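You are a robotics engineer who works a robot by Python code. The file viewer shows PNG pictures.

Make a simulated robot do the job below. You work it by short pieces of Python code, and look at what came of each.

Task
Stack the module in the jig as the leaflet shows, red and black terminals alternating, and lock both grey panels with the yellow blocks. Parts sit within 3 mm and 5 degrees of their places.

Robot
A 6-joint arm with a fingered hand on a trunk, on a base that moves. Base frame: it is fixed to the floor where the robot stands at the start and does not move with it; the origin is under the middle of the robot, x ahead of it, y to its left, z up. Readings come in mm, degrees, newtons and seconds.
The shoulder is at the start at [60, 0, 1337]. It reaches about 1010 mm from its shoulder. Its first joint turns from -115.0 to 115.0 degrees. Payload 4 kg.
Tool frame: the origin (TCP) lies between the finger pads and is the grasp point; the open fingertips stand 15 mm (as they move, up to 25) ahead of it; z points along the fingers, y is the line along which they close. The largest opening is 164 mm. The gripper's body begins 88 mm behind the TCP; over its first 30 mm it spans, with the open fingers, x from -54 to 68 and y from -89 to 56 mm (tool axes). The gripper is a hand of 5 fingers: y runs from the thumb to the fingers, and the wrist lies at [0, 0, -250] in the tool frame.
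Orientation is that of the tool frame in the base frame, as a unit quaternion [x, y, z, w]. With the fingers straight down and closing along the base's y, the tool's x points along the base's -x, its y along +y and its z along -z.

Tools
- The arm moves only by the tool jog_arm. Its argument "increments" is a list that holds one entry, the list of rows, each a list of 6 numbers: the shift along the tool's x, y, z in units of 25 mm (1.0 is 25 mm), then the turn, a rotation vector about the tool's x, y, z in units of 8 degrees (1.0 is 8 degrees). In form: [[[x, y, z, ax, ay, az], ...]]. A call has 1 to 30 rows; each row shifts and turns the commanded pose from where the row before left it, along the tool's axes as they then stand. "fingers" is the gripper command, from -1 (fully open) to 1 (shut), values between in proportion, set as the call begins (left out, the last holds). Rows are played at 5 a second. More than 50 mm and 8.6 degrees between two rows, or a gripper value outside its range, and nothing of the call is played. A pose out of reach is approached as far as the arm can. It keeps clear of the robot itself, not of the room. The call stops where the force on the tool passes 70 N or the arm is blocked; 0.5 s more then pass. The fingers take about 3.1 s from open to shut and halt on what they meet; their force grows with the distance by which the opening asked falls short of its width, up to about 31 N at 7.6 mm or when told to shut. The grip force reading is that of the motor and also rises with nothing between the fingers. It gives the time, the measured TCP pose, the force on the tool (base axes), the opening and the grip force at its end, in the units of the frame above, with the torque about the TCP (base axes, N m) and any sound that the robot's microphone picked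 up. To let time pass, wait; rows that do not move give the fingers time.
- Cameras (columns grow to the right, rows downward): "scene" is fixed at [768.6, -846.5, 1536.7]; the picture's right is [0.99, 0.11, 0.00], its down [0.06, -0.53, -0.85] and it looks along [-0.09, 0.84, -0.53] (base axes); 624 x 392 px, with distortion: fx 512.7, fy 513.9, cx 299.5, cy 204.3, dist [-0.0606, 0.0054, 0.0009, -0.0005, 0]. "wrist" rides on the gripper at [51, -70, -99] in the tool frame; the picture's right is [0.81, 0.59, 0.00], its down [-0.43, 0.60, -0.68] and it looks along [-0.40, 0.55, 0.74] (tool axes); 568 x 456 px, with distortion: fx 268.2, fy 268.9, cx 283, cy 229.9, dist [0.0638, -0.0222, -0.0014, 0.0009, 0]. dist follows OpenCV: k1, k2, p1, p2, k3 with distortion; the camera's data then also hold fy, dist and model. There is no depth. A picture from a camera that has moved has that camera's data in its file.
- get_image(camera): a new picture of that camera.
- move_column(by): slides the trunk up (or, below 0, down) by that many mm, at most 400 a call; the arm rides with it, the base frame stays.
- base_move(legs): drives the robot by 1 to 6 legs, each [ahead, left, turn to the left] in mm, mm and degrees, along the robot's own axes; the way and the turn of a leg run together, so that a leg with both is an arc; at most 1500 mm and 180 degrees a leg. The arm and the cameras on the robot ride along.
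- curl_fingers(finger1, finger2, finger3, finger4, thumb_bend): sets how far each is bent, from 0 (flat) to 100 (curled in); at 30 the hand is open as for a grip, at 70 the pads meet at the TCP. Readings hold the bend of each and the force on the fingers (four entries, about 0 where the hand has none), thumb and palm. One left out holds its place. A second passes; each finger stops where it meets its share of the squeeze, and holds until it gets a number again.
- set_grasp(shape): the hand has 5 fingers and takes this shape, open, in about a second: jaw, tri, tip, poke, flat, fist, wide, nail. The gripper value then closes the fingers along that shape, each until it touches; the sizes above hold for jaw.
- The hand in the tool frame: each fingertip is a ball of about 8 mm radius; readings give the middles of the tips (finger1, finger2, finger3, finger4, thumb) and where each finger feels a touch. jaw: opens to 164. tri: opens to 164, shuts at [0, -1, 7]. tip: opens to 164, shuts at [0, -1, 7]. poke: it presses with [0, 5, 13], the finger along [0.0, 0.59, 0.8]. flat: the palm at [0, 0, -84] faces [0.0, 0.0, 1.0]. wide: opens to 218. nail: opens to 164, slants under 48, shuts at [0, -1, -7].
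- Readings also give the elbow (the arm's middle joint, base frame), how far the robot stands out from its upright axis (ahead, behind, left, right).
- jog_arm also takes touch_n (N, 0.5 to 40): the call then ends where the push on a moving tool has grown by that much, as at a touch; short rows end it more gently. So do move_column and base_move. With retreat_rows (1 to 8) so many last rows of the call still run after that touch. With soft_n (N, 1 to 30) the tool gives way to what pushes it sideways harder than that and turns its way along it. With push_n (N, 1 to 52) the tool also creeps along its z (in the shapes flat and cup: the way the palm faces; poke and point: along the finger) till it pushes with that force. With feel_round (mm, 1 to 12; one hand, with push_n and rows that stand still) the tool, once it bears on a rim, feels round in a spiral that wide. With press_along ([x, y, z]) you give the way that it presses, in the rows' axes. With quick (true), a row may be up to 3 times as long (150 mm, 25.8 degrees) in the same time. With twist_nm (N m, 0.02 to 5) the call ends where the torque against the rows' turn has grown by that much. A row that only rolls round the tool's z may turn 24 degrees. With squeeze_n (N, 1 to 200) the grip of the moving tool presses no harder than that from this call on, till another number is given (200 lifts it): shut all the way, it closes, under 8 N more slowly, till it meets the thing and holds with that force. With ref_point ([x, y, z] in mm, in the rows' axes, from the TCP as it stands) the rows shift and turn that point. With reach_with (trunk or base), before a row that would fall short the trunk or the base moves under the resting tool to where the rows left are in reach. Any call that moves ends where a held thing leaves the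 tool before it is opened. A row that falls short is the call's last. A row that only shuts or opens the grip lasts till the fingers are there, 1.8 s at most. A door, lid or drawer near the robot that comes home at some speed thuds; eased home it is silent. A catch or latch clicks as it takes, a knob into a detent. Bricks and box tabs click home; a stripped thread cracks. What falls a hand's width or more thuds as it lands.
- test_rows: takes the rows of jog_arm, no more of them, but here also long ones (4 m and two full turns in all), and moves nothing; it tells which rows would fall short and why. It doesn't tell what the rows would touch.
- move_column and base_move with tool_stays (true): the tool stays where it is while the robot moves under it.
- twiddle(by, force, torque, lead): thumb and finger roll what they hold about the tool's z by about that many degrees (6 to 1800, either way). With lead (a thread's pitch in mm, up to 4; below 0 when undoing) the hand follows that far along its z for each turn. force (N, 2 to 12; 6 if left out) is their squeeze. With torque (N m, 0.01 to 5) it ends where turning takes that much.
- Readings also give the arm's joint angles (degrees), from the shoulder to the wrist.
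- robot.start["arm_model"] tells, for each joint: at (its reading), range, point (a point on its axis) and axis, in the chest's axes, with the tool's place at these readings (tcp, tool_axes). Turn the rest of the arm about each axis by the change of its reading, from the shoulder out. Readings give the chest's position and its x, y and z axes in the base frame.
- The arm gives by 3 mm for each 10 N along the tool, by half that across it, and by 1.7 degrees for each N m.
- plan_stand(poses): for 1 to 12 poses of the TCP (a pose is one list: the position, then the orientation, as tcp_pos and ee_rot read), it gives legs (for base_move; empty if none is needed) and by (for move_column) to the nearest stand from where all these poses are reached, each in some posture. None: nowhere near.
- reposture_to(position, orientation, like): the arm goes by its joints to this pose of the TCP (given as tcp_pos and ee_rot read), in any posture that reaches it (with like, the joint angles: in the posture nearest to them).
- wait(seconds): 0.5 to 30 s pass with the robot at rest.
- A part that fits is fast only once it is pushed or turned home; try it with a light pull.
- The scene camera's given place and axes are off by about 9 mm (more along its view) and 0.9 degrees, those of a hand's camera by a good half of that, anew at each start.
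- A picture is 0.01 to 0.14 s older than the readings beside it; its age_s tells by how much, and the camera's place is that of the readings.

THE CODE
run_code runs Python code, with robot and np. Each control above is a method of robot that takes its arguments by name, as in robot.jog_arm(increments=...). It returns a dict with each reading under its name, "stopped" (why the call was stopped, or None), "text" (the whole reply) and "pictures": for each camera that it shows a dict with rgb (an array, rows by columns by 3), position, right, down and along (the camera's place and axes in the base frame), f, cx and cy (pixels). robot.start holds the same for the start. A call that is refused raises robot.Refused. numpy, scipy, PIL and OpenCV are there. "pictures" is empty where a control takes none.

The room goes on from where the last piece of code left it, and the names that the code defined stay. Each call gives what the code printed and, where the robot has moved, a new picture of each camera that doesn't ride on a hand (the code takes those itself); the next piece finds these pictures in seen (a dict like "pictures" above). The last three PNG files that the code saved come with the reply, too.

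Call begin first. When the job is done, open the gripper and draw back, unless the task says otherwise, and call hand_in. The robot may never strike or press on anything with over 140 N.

Request:
begin()

```text
The code runs in /workdir/runs/start0.
clock: 0.0
tcp_pos: [406.6, -284.8, 1167.2]
ee_rot: [-0.001, 1.0, 0.0, -0.001]
force: [-0.1, -0.2, 0.2]
torque: [-0.01, 0.0, 0.03]
width: 164.2
gripper_force: 0.1
shape: jaw
bend: [30.0, 30.0, 30.0, 30.0, 30.0]
finger forces: [0.0, 0.0, 0.0, 0.1, 0.0, 0.0]
fingertips: [[85.5, -27.9, 7.1], [52.7, 73.0, 7.6], [-53.2, 72.7, 6.1], [-84.5, -28.2, 7.3], [-0.3, -90.0, 7.1]]
joint angles: [39.5, 14.9, 0.0, 118.6, 0.0, 46.5, -129.5]
elbow: [161.1, -80.1, 1668.2]
trunk travel left (down, up): [-865.0, 125.0]
robot x, y, heading: [-1.5, 0.7, 0.1]
stands out: [504.0, 308.0, 308.0, 384.0]
chest position: [1.0, 0.2, 1337.7]
chest axes: [[1.0, 0.0, -0.0008], [0.0, 1.0, 0.0001], [0.0008, -0.0001, 1.0]]
at 0 s; pictures: scene
```

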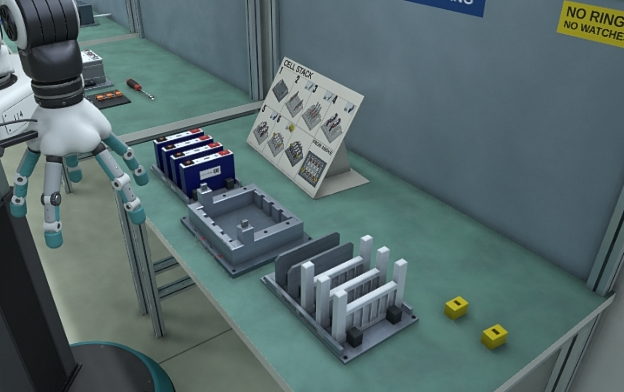

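```python
import json, cv2
from PIL import Image
print({k:v for k,v in robot.start.items() if k not in ('pictures','text')})
p=robot.start['pictures']
for k in p: print(k,{a:b for a,b in p[k].items() if a!='rgb'})
im=p['scene']['rgb']
Image.fromarray(im).resize((1872,1176),Image.LANCZOS).save('s.png')
r=robot.get_image(camera='wrist')
print(r.keys())
w=r['pictures']['wrist']
print({a:b for a,b in w.items() if a!='rgb'})
Image.fromarray(w['rgb']).resize((1136,912),Image.LANCZOS).save('w.png')
```

```text
{'stopped': None, 'clock': 0.0, 'tcp_pos': [406.6, -284.8, 1167.2], 'ee_rot': [-0.001, 1.0, 0.0, -0.001], 'force': [-0.1, -0.2, 0.2], 'torque': [-0.01, 0.0, 0.03], 'width': 164.2, 'gripper_force': 0.1, 'shape': 'jaw', 'bend': [30.0, 30.0, 30.0, 30.0, 30.0], 'finger forces': [0.0, 0.0, 0.0, 0.1, 0.0, 0.0], 'fingertips': [[85.5, -27.9, 7.1], [52.7, 73.0, 7.6], [-53.2, 72.7, 6.1], [-84.5, -28.2, 7.3], [-0.3, -90.0, 7.1]], 'joint angles': [39.5, 14.9, 0.0, 118.6, 0.0, 46.5, -129.5], 'elbow': [161.1, -80.1, 1668.2], 'trunk travel left (down, up)': [-865.0, 125.0], 'robot x, y, heading': [-1.5, 0.7, 0.1], 'stands out': [504.0, 308.0, 308.0, 384.0], 'chest position': [1.0, 0.2, 1337.7], 'chest axes': [[1.0, 0.0, -0.0008], [0.0, 1.0, 0.0001], [0.0008, -0.0001, 1.0]], 'arm_model': {'at': [39.49, 14.85, 0.0, 118.62, -0.01, 46.52, -129.48], 'range': [[-112.0, 112.0], [-18.0, 155.0], [0.0, 0.0], [2.0, 147.0], [-164.0, 164.0], [-81.0, 81.0], [-172.0, 172.0]], 'point': [[59.0, 0.1, -99.6], [58.9, 0.1, 0.4], [79.7, -17.1, 102.7], [157.4, -81.3, 331.5], [250.6, -158.0, 270.8], [404.7, -284.9, 81.8], [404.8, -284.9, 11.8]], 'axis': [[0.0008, -0.0001, -1.0], [0.636, 0.7717, 0.0004], [0.0, 0.0, 0.0], [0.636, 0.7717, 0.0004], [0.5606, -0.4616, -0.6875], [0.6359, 0.7718, 0.0003], [0.0008, -0.0003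, -1.0]], 'slides': [False, False, False, False, False, False, False], 'tcp': [404.9, -285.0, -168.2], 'tool_axes': [[-1.0, 0.0002, -0.0008], [0.0002, 1.0, -0.0003], [0.0008, -0.0003, -1.0]]}}
scene {'position': array([ 768.6, -846.5, 1536.7]), 'right': array([0.9942, 0.1072, 0.    ]), 'down': array([ 0.0568, -0.5271, -0.8479]), 'along': array([-0.0909,  0.843 , -0.5302]), 'f': 512.7, 'cx': 299.5, 'cy': 204.3, 'fy': 513.9, 'dist': array([-0.0606,  0.0054,  0.0009, -0.0005,  0.    ]), 'model': 'radial', 'age_s': 0.067}
wrist {'position': array([ 356.5, -355.3, 1266.8]), 'right': array([-8.086e-01,  5.883e-01, -5.000e-04]), 'down': array([0.4328, 0.5956, 0.6767]), 'along': array([ 0.3984,  0.5469, -0.7363]), 'f': 268.2, 'cx': 283.0, 'cy': 229.9, 'fy': 268.9, 'dist': array([ 0.0638, -0.0222, -0.0014,  0.0009,  0.    ]), 'model': 'radial', 'age_s': 0.048}
dict_keys(['stopped', 'text', 'taken', 'pictures'])
{'position': array([ 356.5, -355.3, 1266.8]), 'right': array([-8.086e-01,  5.883e-01, -5.000e-04]), 'down': array([0.4328, 0.5956, 0.6767]), 'along': array([ 0.3984,  0.5469, -0.7363]), 'f': 268.2, 'cx': 283.0, 'cy': 229.9, 'fy': 268.9, 'dist': array([ 0.0638, -0.0222, -0.0014,  0.0009,  0.    ]), 'model': 'radial', 'age_s': 0.048}
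at 0 s; pictures: s.png, w.png
```

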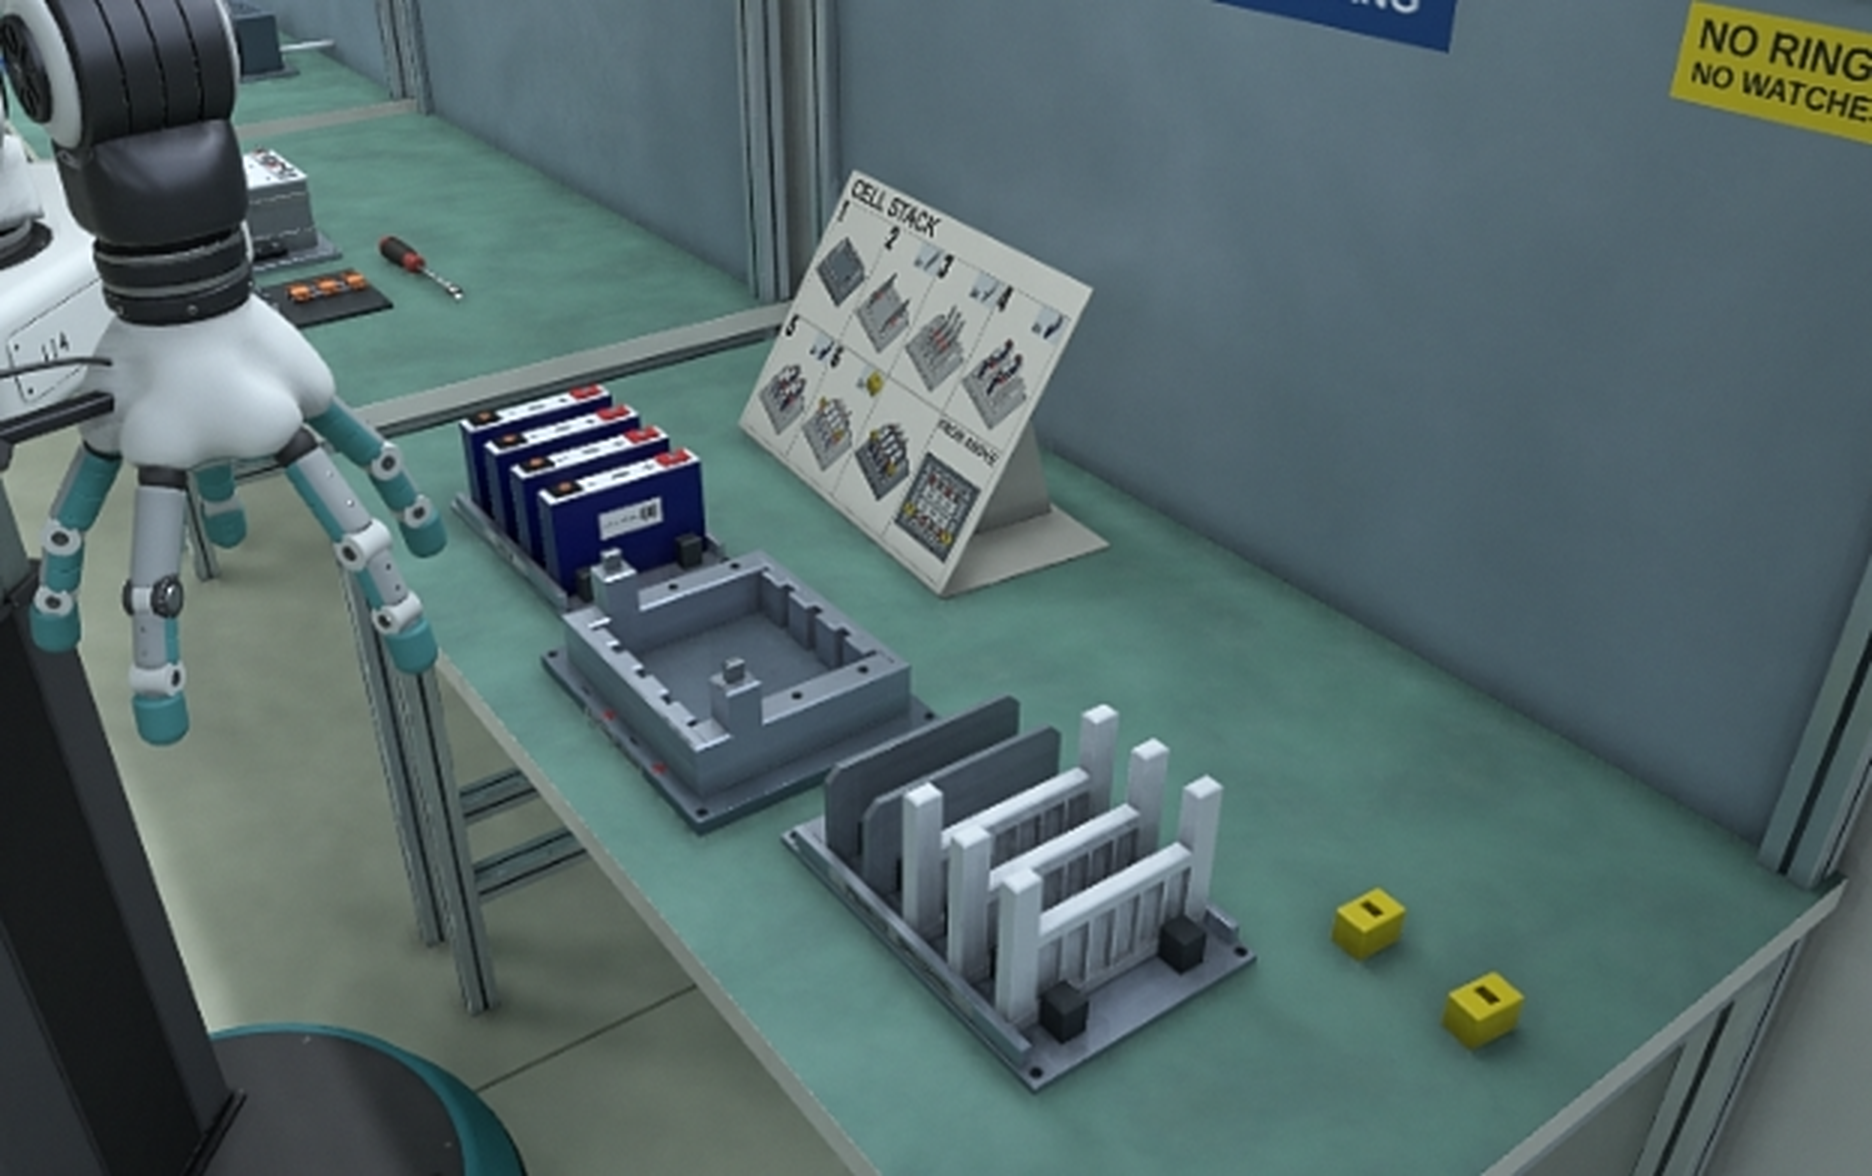

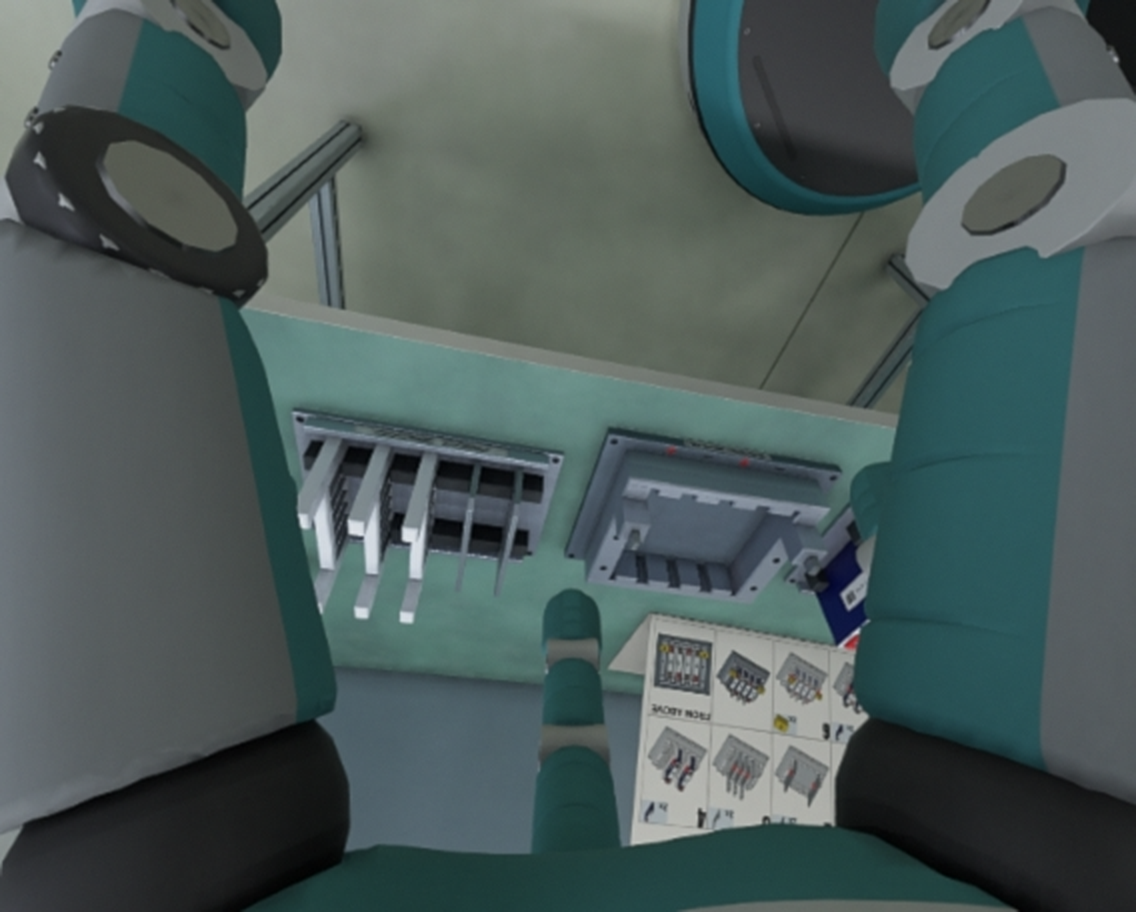

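```python
from scipy.spatial.transform import Rotation as Rot
import pickle
np.set_printoptions(precision=1,suppress=True,linewidth=160)
def Kof(c): return np.array([[c['f'],0,c['cx']],[0,c.get('fy',c['f']),c['cy']],[0,0,1.]])
def Rc(c): return np.array([c['right'],c['down'],c['along']],float).T
def ray(c,uv):
    p=cv2.undistortPointsIter(np.array([[uv]],float),Kof(c),np.array(c['dist'],float),None,None,(3,50,1e-9))[0,0]
    d=Rc(c)@np.array([p[0],p[1],1]); return np.array(c['position'],float),d/np.linalg.norm(d)
def onz(c,uv,z):
    o,d=ray(c,uv); return o+d*(z-o[2])/d[2]
def proj(c,P):
    P=np.atleast_2d(np.array(P,float)); q=(P-c['position'])@Rc(c)
    return cv2.projectPoints(q,np.zeros(3),np.zeros(3),Kof(c),np.array(c['dist'],float))[0][:,0]
def tri(obs):
    A=np.zeros((3,3));b=np.zeros(3)
    for c,uv in obs:
        o,d=ray(c,uv);M=np.eye(3)-np.outer(d,d);A+=M;b+=M@o
    P=np.linalg.solve(A,b)
    return P,[float(np.linalg.norm(proj(c,P)[0]-uv).round(1)) for c,uv in obs]
S0=p['scene'];W0=w
def s3(u,v): return ((u+.5)/3-.5,(v+.5)/3-.5)
def w2(u,v): return ((u+.5)/2-.5,(v+.5)/2-.5)
for n,a,b in [('jig hole FR',(701,812),(614,440)),('jig hole BR',(930,716),(571,552)),('jig hole FL',(553,654),(835,475)),('rack FR',(1036,1073),(299,419)),('rack FL',(793,835),(555,460)),('post near1',(1020,878),(305,520)),('post far3',(1100,712),(407,617)),('leaf BR',(945,595),(651,615))]:
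    print(n,tri([(S0,s3(*a)),(W0,w2(*b))]))
```

```text
jig hole FR (array([535.6, -23.2, 837.6]), [3.1, 3.0])
jig hole BR (array([686.8, 110.5, 834.5]), [3.5, 3.1])
jig hole FL (array([365.6, 177.9, 826.3]), [2.7, 2.9])
rack FR (array([ 779.1, -234.4,  837.7]), [3.6, 3.0])
rack FL (array([604.2, -36. , 834.7]), [2.6, 2.4])
post near1 (array([ 764.3, -191.9,  948.8]), [3.2, 2.9])
post far3 (array([810.1, -28.2, 949.8]), [2.7, 2.4])
leaf BR (array([683.3, 314.8, 823.2]), [1.8, 1.6])
at 0 s; pictures: none, as the robot has not moved
```

```python
LOG=[]
last=dict(robot.start)
def upd(r):
    global last
    if 'tcp_pos' in r: last=r
    return r
def brief(r=None):
    r=r or last
    print('t',r['clock'],'pos',r['tcp_pos'],'q',r['ee_rot'],'F',r['force'],'T',r['torque'],'w',r['width'],'g',r['gripper_force'],'stop',r['stopped'])
PICS=[]
def shot(cam='wrist'):
    c=robot.get_image(camera=cam)['pictures'][cam]; c=dict(c); c['tcp']=np.array(last['tcp_pos']); c['q']=np.array(last['ee_rot']); c['cam']=cam; c['base']=last.get('robot x, y, heading'); c['id']=len(PICS); PICS.append(c); return c
def save(c,name,k=2,rot=False,box=None):
    im=Image.fromarray(c['rgb'])
    if box: im=im.crop(box)
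    im=im.resize((int(im.width*k),int(im.height*k)),Image.LANCZOS)
    if rot: im=im.rotate(180)
    im.save(name)
ims=[]
for s in ['flat','tip','tri','nail']:
    r=upd(robot.set_grasp(shape=s)); print(s,r['fingertips'],r['bend'],r['width']); ims.append(shot()['rgb'])
print(r['text'])
Image.fromarray(np.vstack([np.hstack(ims[:2]),np.hstack(ims[2:])])).save('a.png')
```

```text
flat [[27.3, -5.3, 16.1], [15.3, 23.0, 15.5], [-14.1, 24.1, 16.0], [-28.4, -2.2, 16.6], [-0.1, 21.3, -4.6]] [56.0, 57.0, 56.0, 56.0, 77.0] 0.2
tip [[106.6, -35.3, -6.7], [51.2, 71.0, 7.9], [-51.3, 70.9, 7.3], [-107.0, -35.4, -5.0], [1.0, -83.3, 9.3]] [12.0, 31.0, 31.0, 11.0, 30.0] 163.7
tri [[111.4, -37.5, -10.6], [53.0, 73.2, 6.1], [-52.6, 72.5, 7.1], [-109.9, -35.4, -6.8], [-0.9, -90.3, 6.6]] [0.0, 30.0, 30.0, 8.0, 30.0] 163.7
nail [[111.4, -37.5, -10.6], [53.0, 73.2, 6.1], [-52.6, 72.5, 7.1], [-109.9, -35.4, -6.8], [-0.9, -90.3, 6.6]] [0.0, 30.0, 30.0, 8.0, 30.0] 163.7
clock: 3.6
tcp_pos: [406.5, -285.1, 1167.5]
ee_rot: [-0.001, 1.0, 0.0, -0.001]
force: [-0.3, 0.3, 0.2]
torque: [-0.03, -0.02, 0.01]
width: 163.7
gripper_force: 0.1
shape: nail
bend: [0.0, 30.0, 30.0, 8.0, 30.0]
finger forces: [0.0, 0.0, 0.0, 0.1, 0.1, 0.0]
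fingertips: [[111.4, -37.5, -10.6], [53.0, 73.2, 6.1], [-52.6, 72.5, 7.1], [-109.9, -35.4, -6.8], [-0.9, -90.3, 6.6]]
joint angles: [39.5, 14.9, 0.0, 118.6, 0.0, 46.6, -129.5]
elbow: [159.4, -82.6, 1668.0]
trunk travel left (down, up): [-865.0, 125.0]
robot x, y, heading: [-1.5, 0.7, 0.1]
stands out: [529.0, 308.0, 308.0, 385.0]
chest position: [1.0, 0.2, 1337.7]
chest axes: [[1.0, 0.0, -0.0008], [0.0, 1.0, 0.0001], [0.0008, -0.0001, 1.0]]
at 4 s; pictures: scene, a.png
```

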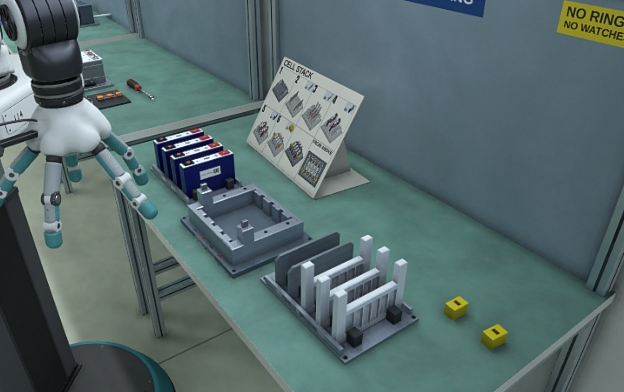

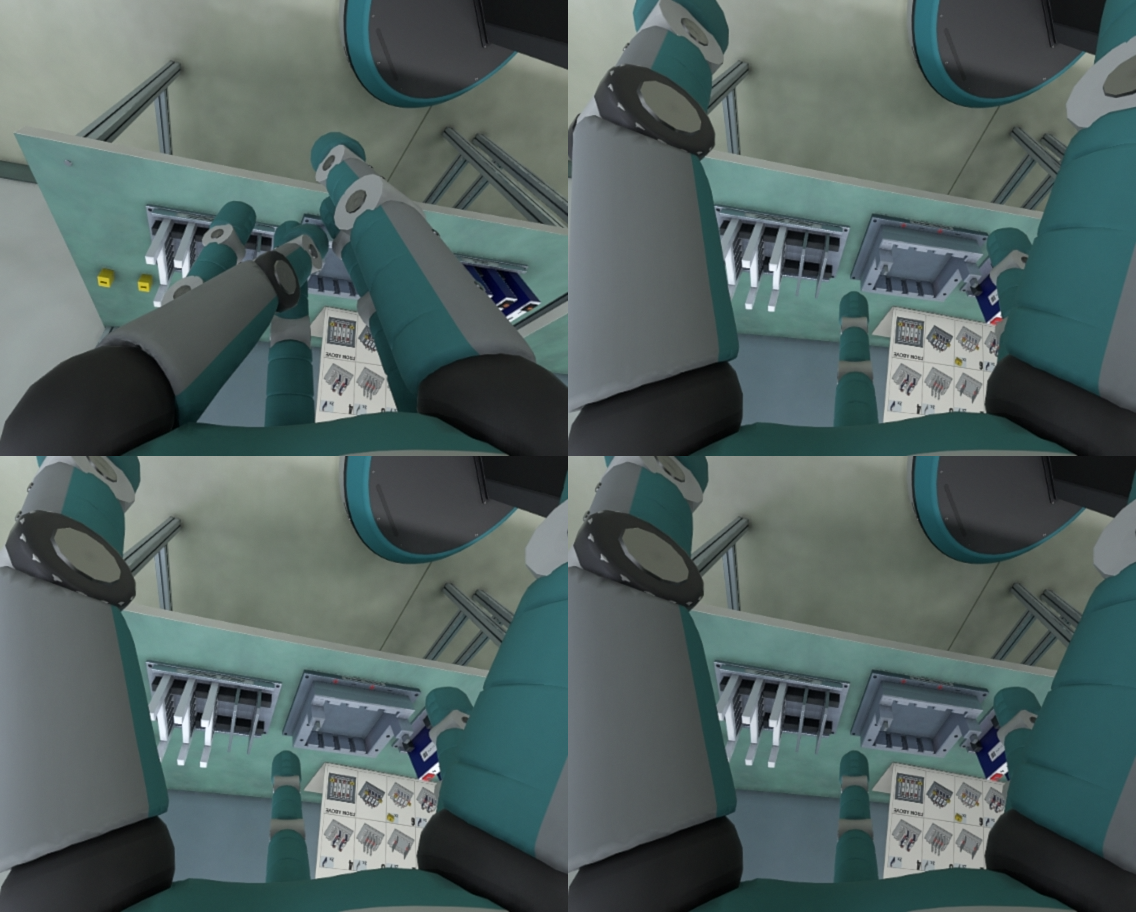

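```python
ang=np.radians(41.0)
U=np.array([np.cos(ang),np.sin(ang),0]);V=np.array([-np.sin(ang),np.cos(ang),0]);Z=np.array([0,0,1.])
RT=np.array([U,V,Z]).T
def T(P): return np.array(P)@RT      # base->table axes
def B(p): return RT@np.array(p,float)
for n,uv,z in [('edge1',(245,308),825),('edge2',(893,432),825),('leg',(355,130),0),('leg2',(893,262),0),('base',(850,212),150)]:
    print(n,T(onz(W0,w2(*uv),z)))
for n,uv,z in [('edge1',(440,655),825),('edge2',(865,1170),825),('leg',(485,1010),0),('leafBL',(738,428),825),('leafBR',(945,595),825),('y1',(1370,908),850),('y2',(1485,995),850),('cell1 blk',(565,488),935),('cell1 red',(675,457),935),('cell4 blk',(484,417),935),('wall',(1100,475),825),('wall2',(1760,850),825)]:
    print(n,T(onz(S0,s3(*uv),z)))
print(T(tri([(S0,s3(990,520)),(W0,w2(640,728))])[0]))
```

```text
edge1 [ 319.7 -725.   825. ]
edge2 [316.2 -87.5 825. ]
leg [ 388.5 -859.6    0. ]
leg2 [385.  363.6   0. ]
base [274.4 118.6 150. ]
edge1 [320.8 -41.4 825. ]
edge2 [ 326.9 -675.5  825. ]
leg [400.4 370.6  -0. ]
leafBL [748. 202. 825.]
leafBR [ 726.3 -206.2  825. ]
y1 [ 697.7 -711.1  850. ]
y2 [ 695.5 -803.8  850. ]
cell1 blk [456.1 -24.9 935. ]
cell1 red [560.8 -26.  935. ]
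cell4 blk [454.  152.3 935. ]
wall [ 995.8 -106.9  825. ]
wall2 [ 998.2 -819.4  825. ]
[ 730.3 -255.4  953.9]
at 4 s; pictures: none, as the robot has not moved
```

```python
r=upd(robot.base_move(legs=[[0,0,41],[0,-260,0]]))
print(r['text'])
print(T(r['tcp_pos']))
c=shot();save(c,'w.png',2,rot=True)
```

```text
clock: 7.6
tcp_pos: [668.2, -138.9, 1168.3]
ee_rot: [-0.356, 0.934, 0.0, -0.001]
force: [0.1, 0.9, -0.3]
torque: [-0.02, 0.01, 0.02]
width: 163.7
gripper_force: 0.0
shape: nail
bend: [0.0, 30.0, 30.0, 8.0, 30.0]
finger forces: [0.1, 0.0, 0.0, 0.0, 0.0, 0.0]
fingertips: [[111.7, -35.3, -11.1], [53.0, 73.2, 6.1], [-52.6, 72.5, 7.1], [-109.9, -35.4, -6.8], [-0.9, -90.3, 6.6]]
joint angles: [39.4, 14.8, 0.0, 118.6, 0.0, 46.6, -129.4]
elbow: [346.8, -153.4, 1667.2]
trunk travel left (down, up): [-865.0, 125.0]
robot x, y, heading: [175.2, -197.0, 41.6]
stands out: [529.0, 336.0, 308.0, 383.0]
chest position: [174.3, -196.0, 1336.6]
chest axes: [[0.7473, 0.6645, -0.0008], [-0.6645, 0.7473, -0.0009], [0.0, 0.0012, 1.0]]
[ 413.2 -543.2 1168.3]
at 8 s; pictures: scene, w.png
```

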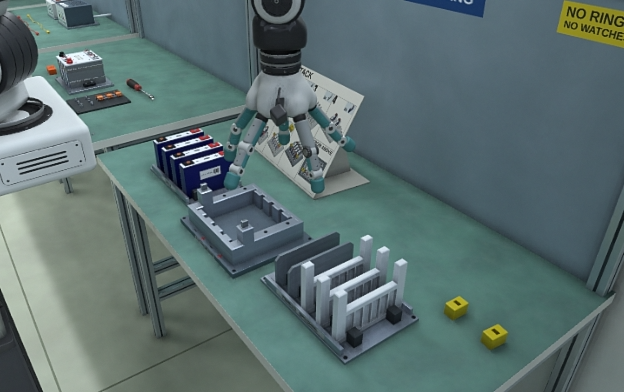

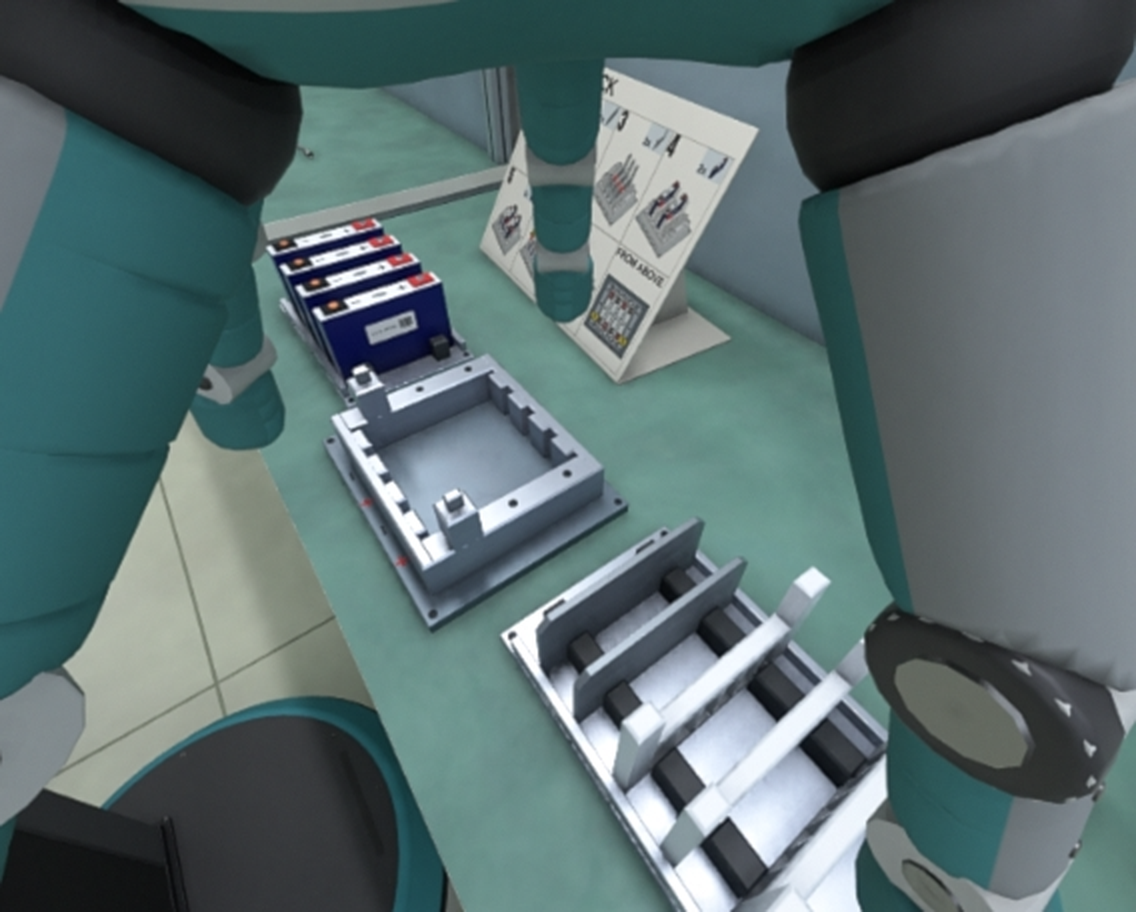

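```python
def Rd(az,tilt=0,taz=0):
    # table-frame orientation: z down, tool y at azimuth az; tilt: tool z swung by tilt deg toward azimuth taz
    a=np.radians(az); y=np.array([np.cos(a),np.sin(a),0]); z=np.array([0,0,-1.]); R=np.array([np.cross(y,z),y,z]).T
    t=np.radians(taz); ax=np.cross(z,[np.cos(t),np.sin(t),0])
    return Rot.from_rotvec(ax*np.radians(tilt)).as_matrix()@R
def cur():
    return T(last['tcp_pos']), RT.T@Rot.from_quat(last['ee_rot']).as_matrix()
def mkrows(p0,R0,p1,R1,step=25,astep=6,rv=None):
    p0=np.array(p0,float);p1=np.array(p1,float)
    if rv is None: rv=Rot.from_matrix(R0.T@R1).as_rotvec()
    n=max(1,int(np.ceil(np.linalg.norm(p1-p0)/step)),int(np.ceil(np.degrees(np.linalg.norm(rv))/astep)))
    rows=[];R=R0.copy();dR=Rot.from_rotvec(rv/n).as_matrix()
    for i in range(n):
        rows.append(list(R.T@(p1-p0)/n/25)+list(np.degrees(rv/n)/8)); R=R@dR
    return [[float(x) for x in r] for r in rows]
def st(r=None):
    r=r or last
    p=T(r['tcp_pos']);R=RT.T@Rot.from_quat(r['ee_rot']).as_matrix()
    print('t',r['clock'],'p',p,'az %.1f'%np.degrees(np.arctan2(R[1,1],R[0,1])),'zt',np.degrees(R[:2,2]),'F',T(r['force']),'T',np.round(T(r['torque']),2).tolist(),'w',r['width'],'g',r['gripper_force'],'stop',r['stopped'])
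def go(p=None,R=None,step=25,astep=6,test=False,rv=None,pad=0,**kw):
    p0,R0=cur(); p=p0 if p is None else p; R=R0 if R is None else R
    rows=mkrows(p0,R0,p,R,step,astep,rv)+[[0]*6]*pad
    if test: 
        print(robot.test_rows(increments=[mkrows(p0,R0,p,R,max(step,50),max(astep,8),rv)])['text']); return
    for i in range(0,len(rows),30):
        r=upd(robot.jog_arm(increments=[rows[i:i+30]],**kw))
        if r['stopped']: break
    st(); return r
go([600,0,1130],Rd(36),test=True)
r=go([600,0,1130],Rd(36))
print(r['text'])
r=upd(robot.curl_fingers(finger1=0,finger2=0,finger3=0,finger4=0,thumb_bend=0)); print(r['fingertips'])
c=shot();save(c,'w.png',3,rot=True)
```

```text
every row is in reach
fingertips at the last pose, as now bent (base frame): [[336.0, 383.0, 1141.0], [418.0, 475.0, 1124.0], [521.0, 451.0, 1123.0], [551.0, 334.0, 1137.0], [433.0, 305.0, 1123.0]]
t 13.5 p [ 597.4   -0.3 1130.8] az 35.9 zt [-0.1  0.1] F [-0.1 -0.3  0.2] T [0.02, 0.02, 0.02] w 163.7 g 0.0 stop None
clock: 13.5
tcp_pos: [451.1, 391.7, 1130.8]
ee_rot: [0.114, 0.993, 0.0, -0.001]
force: [0.1, -0.3, 0.2]
torque: [0.0, 0.03, 0.02]
width: 163.7
gripper_force: 0.0
shape: nail
bend: [0.0, 30.0, 30.0, 8.0, 30.0]
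finger forces: [0.0, 0.0, 0.0, 0.0, 0.0, 0.0]
fingertips: [[111.7, -35.3, -11.1], [53.0, 73.2, 6.1], [-52.6, 72.5, 7.1], [-109.9, -35.4, -6.8], [-0.9, -90.3, 6.6]]
joint angles: [-25.4, 37.6, 0.0, 89.1, 0.2, 53.3, -10.0]
elbow: [314.6, 69.6, 1593.0]
joints allow a turn about the tool's z of: [180.0, -160.0]
trunk travel left (down, up): [-865.0, 125.0]
robot x, y, heading: [175.3, -197.2, 41.6]
stands out: [697.0, 336.0, 353.0, 318.0]
chest position: [175.6, -194.0, 1336.5]
chest axes: [[0.7472, 0.6646, -0.0016], [-0.6646, 0.7472, -0.0018], [0.0, 0.0024, 1.0]]
[[110.5, -36.1, -10.1], [69.5, 95.6, -9.9], [-69.3, 95.4, -9.4], [-117.5, -38.1, -15.3], [0.2, -118.1, -12.3]]
at 14 s; pictures: scene, w.png
```

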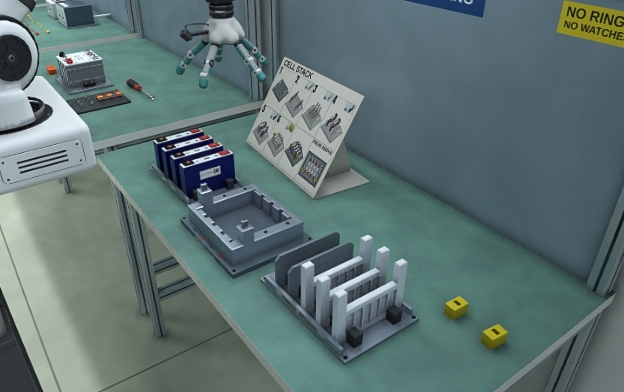

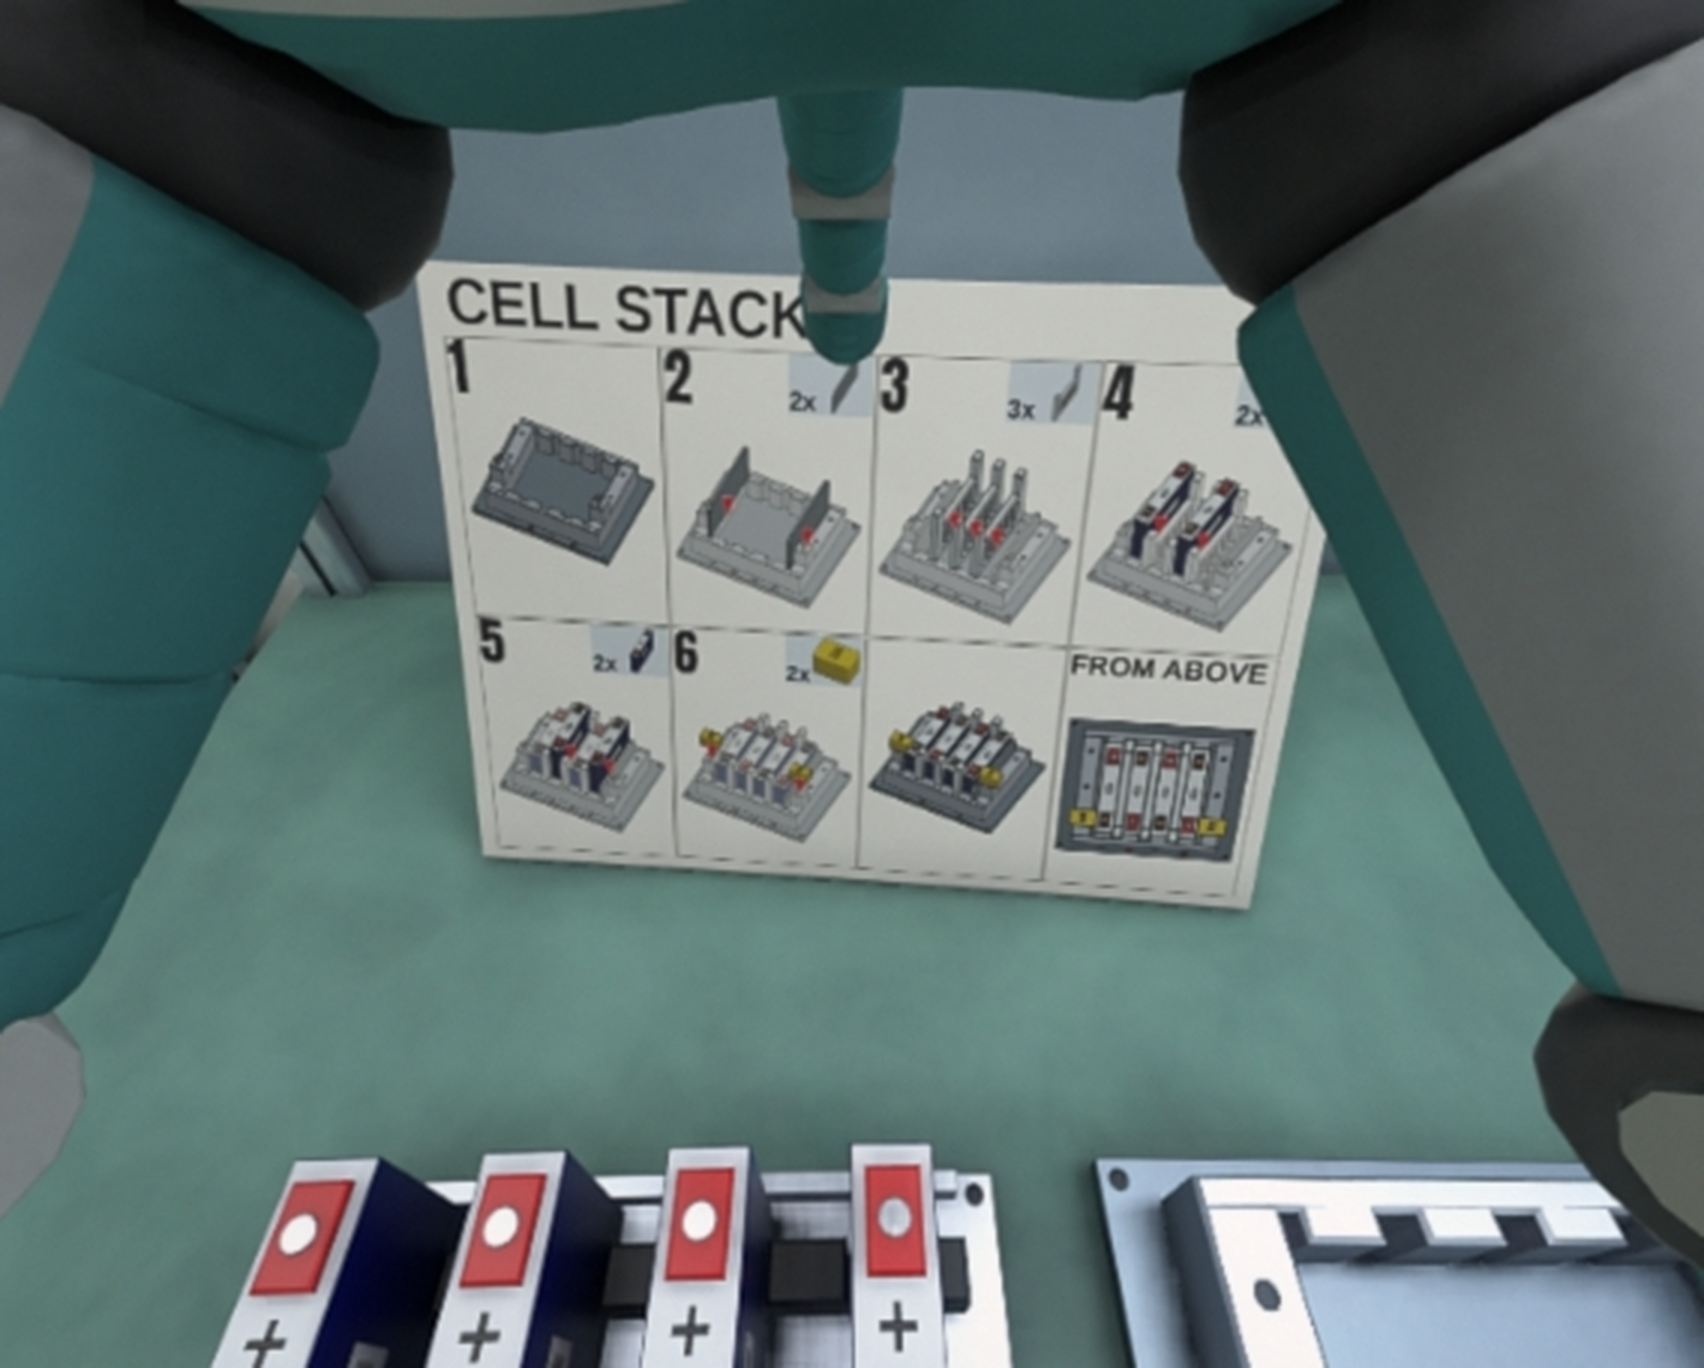

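```python
def r3(x,y,k=3): return (567-((x+.5)/k-.5),455-((y+.5)/k-.5))
C1=PICS[-1]; C0=PICS[-2]
for n,a,b in [('TL',(855,170),(418,262)),('BL',(738,428),(483,856)),('BR',(945,595),(1250,909))]:
    P,e=tri([(S0,s3(*a)),(C1,r3(*b))]);print(n,T(P),e)
P,e=tri([(S0,s3(1093,290)),(C0,r3(759,129,2))]);print('TR',T(P),e)
```

```text
TL [ 896.7  190.2 1083.8] [0.1, 0.3]
BL [749.2 204.5 823.7] [0.1, 0.1]
BR [ 717.2 -214.   829.7] [1.3, 2.2]
TR [ 837.  -253.4 1096.3] [1.4, 2.0]
at 14 s; pictures: none, as the robot has not moved
```

```python
go([665,90,1020],Rd(34))
c=shot();save(c,'w1.png',4,rot=True,box=(90,60,480,400))
go([650,-130,1010],Rd(34))
c=shot();save(c,'w2.png',4,rot=True,box=(90,60,480,400))
```

```text
t 16.4 p [ 667.2   92.1 1018.9] az 34.1 zt [ 0.1 -0.2] F [-0.4  0.2 -0.3] T [0.01, 0.02, -0.01] w 123.2 g 0.1 stop None
t 18.8 p [ 647.3 -132.3 1008.7] az 34.1 zt [-0.1 -0.1] F [ 0.6 -0.5  0.1] T [-0.01, 0.02, 0.0] w 123.2 g 0.1 stop None
at 19 s; pictures: scene, w1.png, w2.png
```

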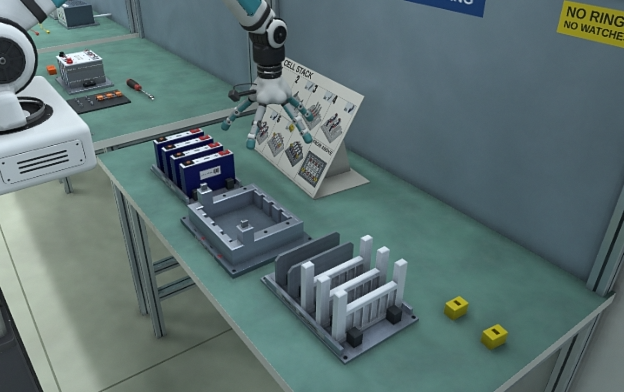

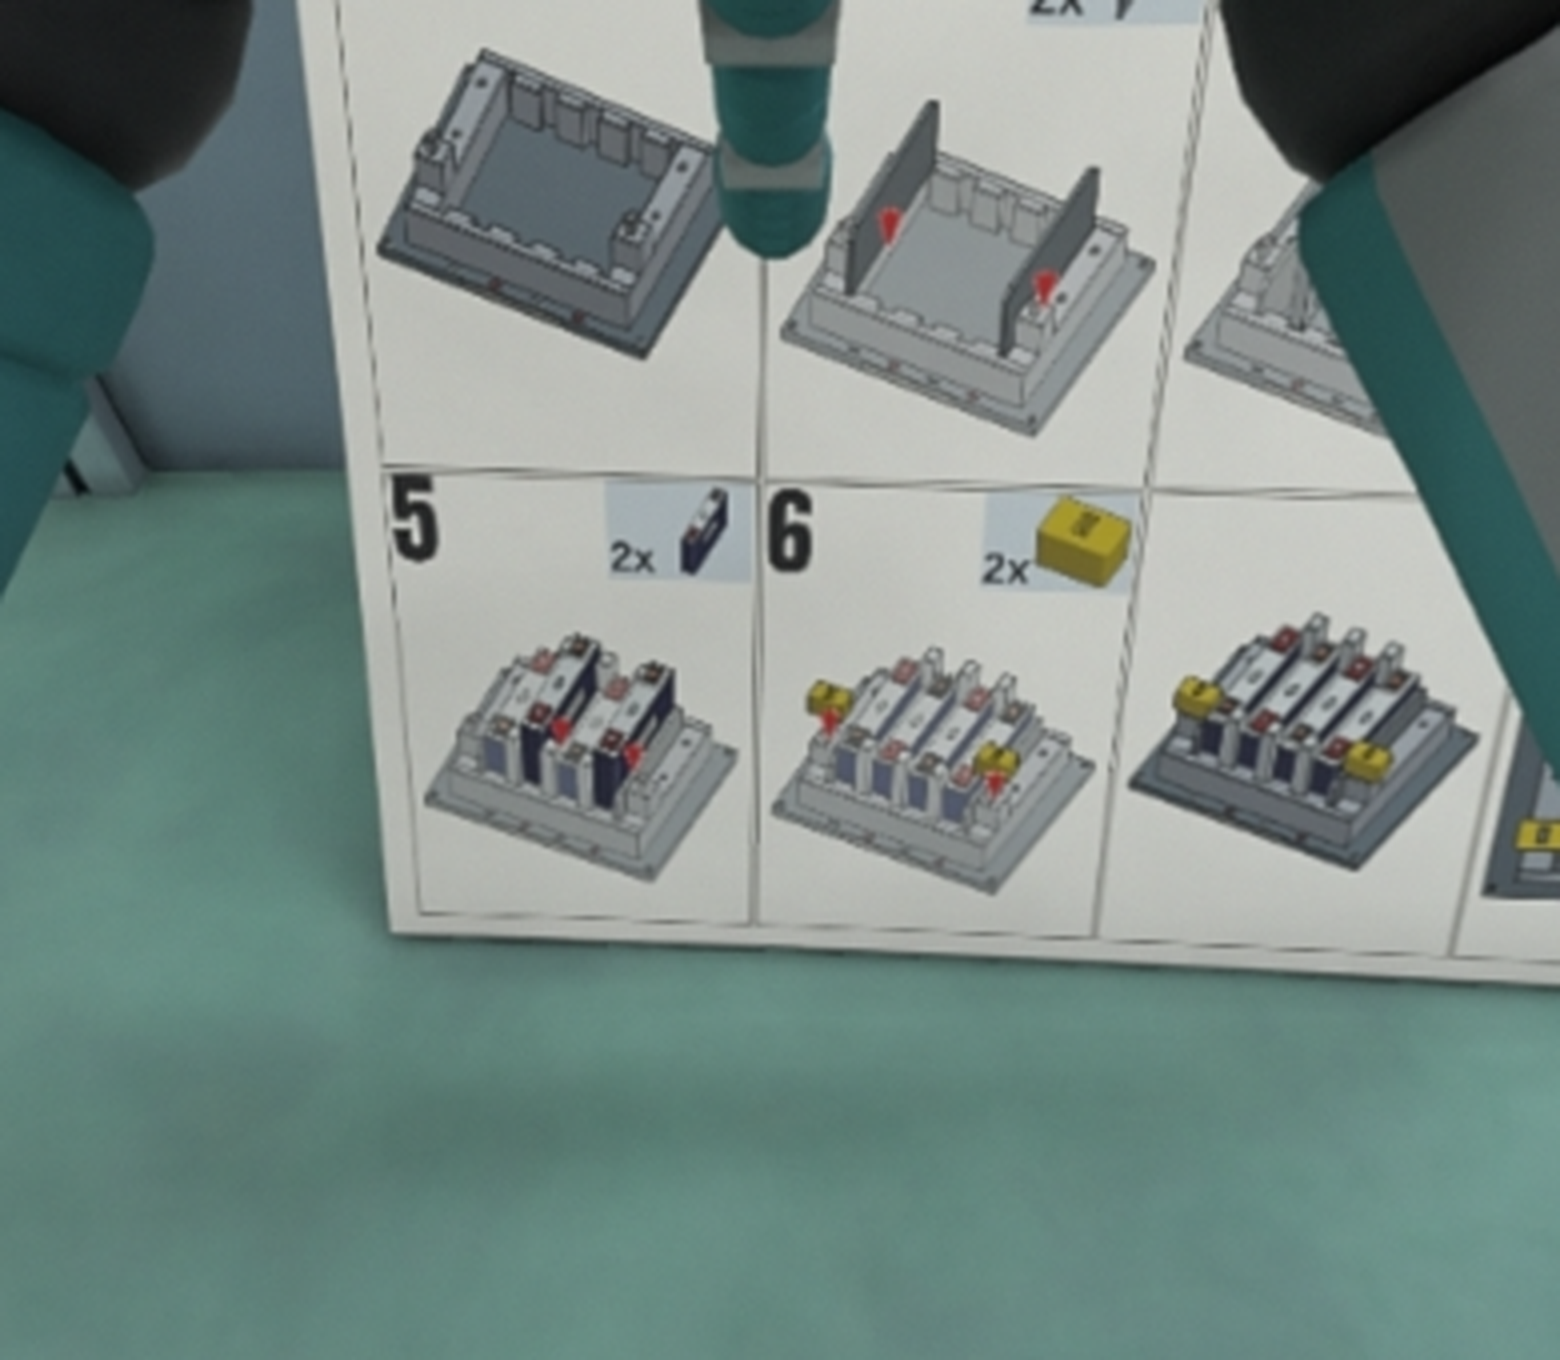

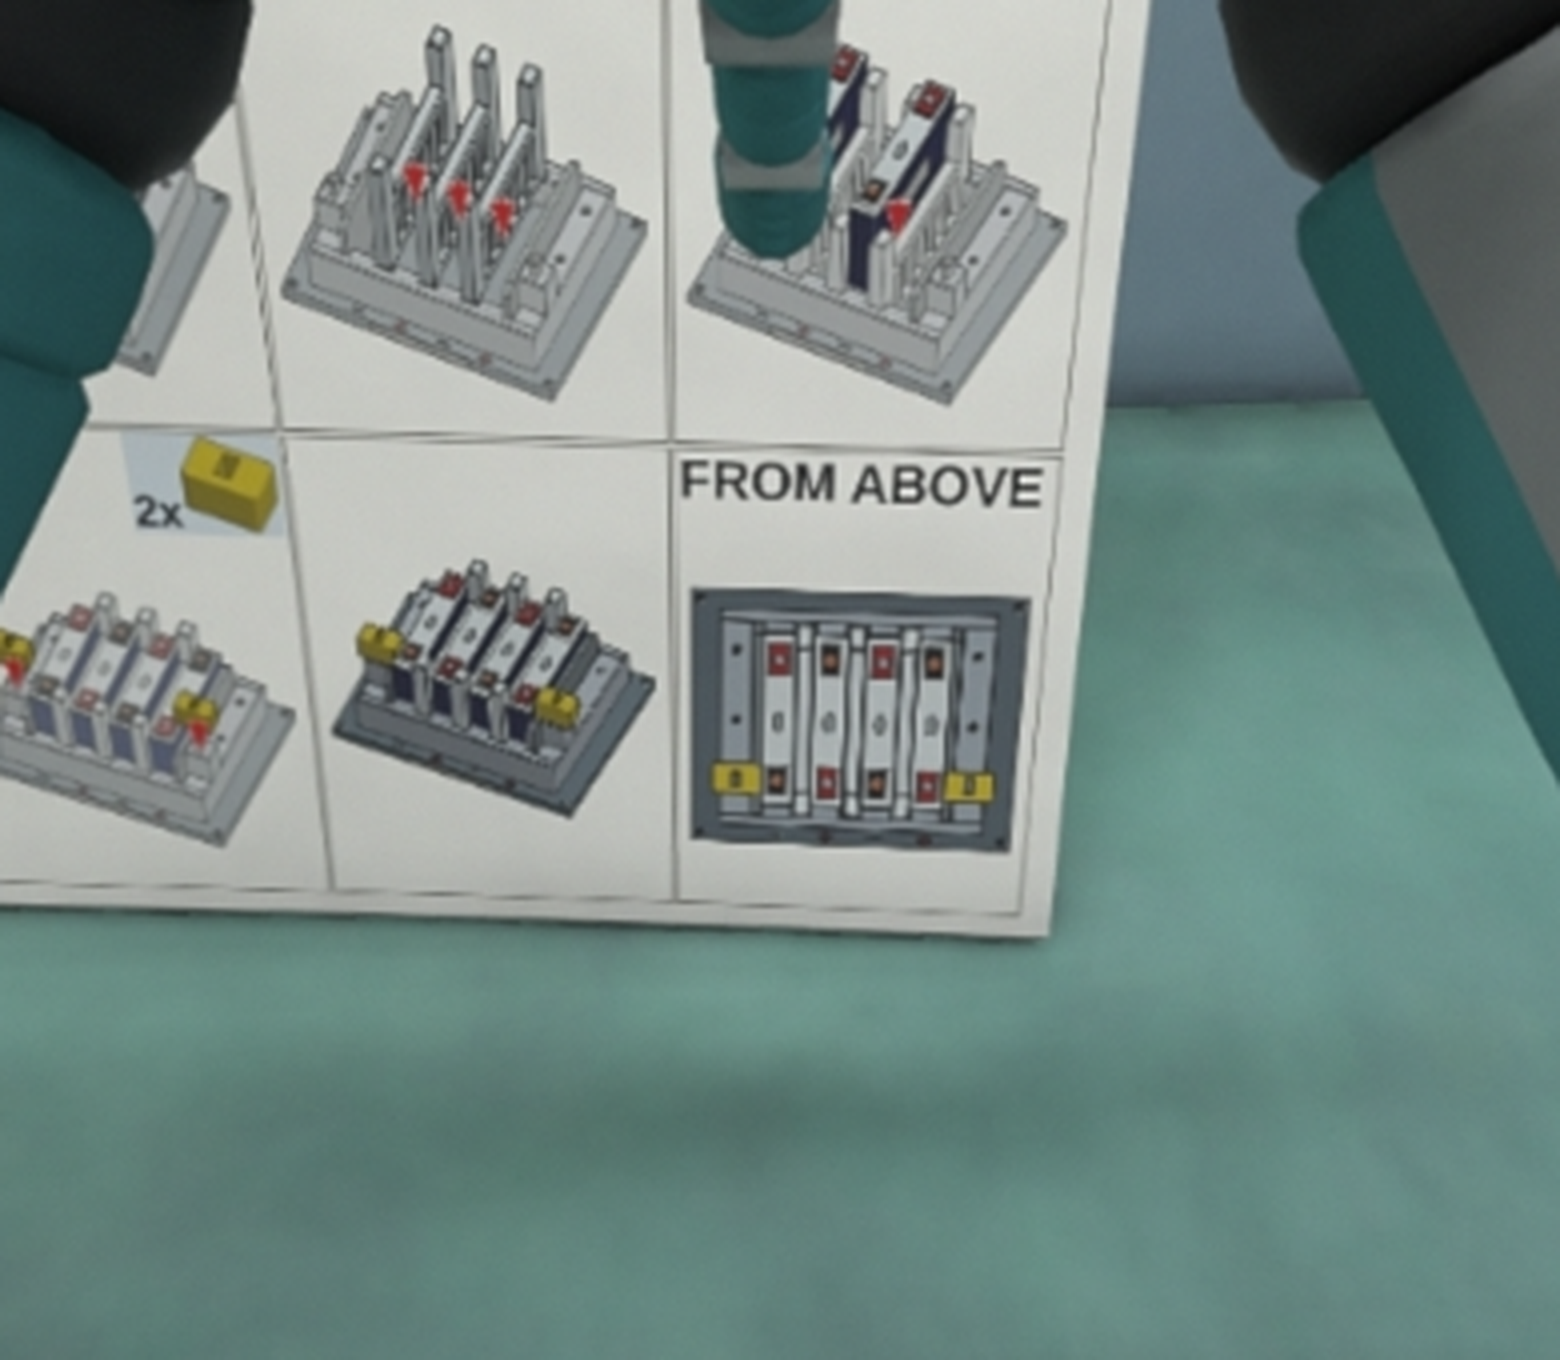

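```python
def view(tg,camaz,z=1020,ahead=60,tilt=0,step=40):
    a=np.radians(camaz); p=np.array([tg[0]-ahead*np.cos(a),tg[1]-ahead*np.sin(a),z])
    goaz(p,camaz+36,tilt,camaz+180,step=step)
    upd(robot.wait(seconds=0.5))
    return shot()
def curaz():
    R=cur()[1]; return np.degrees(np.arctan2(R[1,1],R[0,1]))
def goaz(p,az,tilt=0,taz=0,step=30,**kw):
    # turn without passing through az=180 (joint limit)
    a0=curaz(); az=(az+180)%360-180
    if abs(az-a0)>150:
        p0=cur()[0]; go((p0+np.array(p))/2,Rd((az+a0)/2),step=step,astep=8,**kw)
    return go(p,Rd(az,tilt,taz),step=step,astep=8,**kw)
go([560,-200,1030],Rd(36))
J=(490,-240)
JV=[]
for ca in [0,-90,-170,90]:
    JV.append(view(J,ca,z=1020)); print(last['joint angles'])
for i,c in enumerate(JV[:3]): save(c,f'j{i}.png',3,rot=True)
print([c['id'] for c in JV])
```

```text
t 20.2 p [ 562.6 -201.2 1029.9] az 35.8 zt [ 0.3 -0. ] F [-0.2  0.3 -0.7] T [0.03, 0.03, 0.0] w 123.2 g 0.1 stop None
t 21.4 p [ 427.6 -237.3 1019.3] az 35.9 zt [-0.1  0.4] F [ 0.5  0.1 -0.5] T [-0.04, 0.0, -0.01] w 123.2 g 0.1 stop None
[-3.0, 26.2, 0.0, 133.6, 1.0, 20.4, -33.3]
t 24.9 p [ 491.1 -178.2 1020.1] az -53.8 zt [ 0.2 -0.2] F [ 0.3 -0.1  0.1] T [0.03, 0.03, 0.0] w 123.2 g 0.0 stop None
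[-10.5, 31.8, 0.0, 121.8, -0.3, 26.1, 65.1]
t 28.0 p [ 548.8 -230.  1020.1] az -134.4 zt [-0.6  0.1] F [ 0.1  0.2 -0.8] T [0.02, 0.02, -0.01] w 123.2 g 0.1 stop None
[-3.1, 36.8, 0.0, 111.8, 0.2, 31.7, 137.8]
t 32.3 p [ 517.7 -266.6 1019.6] az -3.8 zt [ 0.3 -0.5] F [ 0.4 -0.3  0.3] T [0.01, -0.02, -0.02] w 123.2 g 0.1 stop None
t 36.2 p [ 492.  -301.8 1021.8] az 126.0 zt [-0.1  0.1] F [-0.2 -0.9  0.8] T [-0.03, -0.04, 0.0] w 123.2 g 0.1 stop None
[5.8, 31.3, 0.0, 122.7, 0.3, 25.9, -131.2]
[8, 9, 10, 11]
at 37 s; pictures: scene, j0.png, j1.png, j2.png
```

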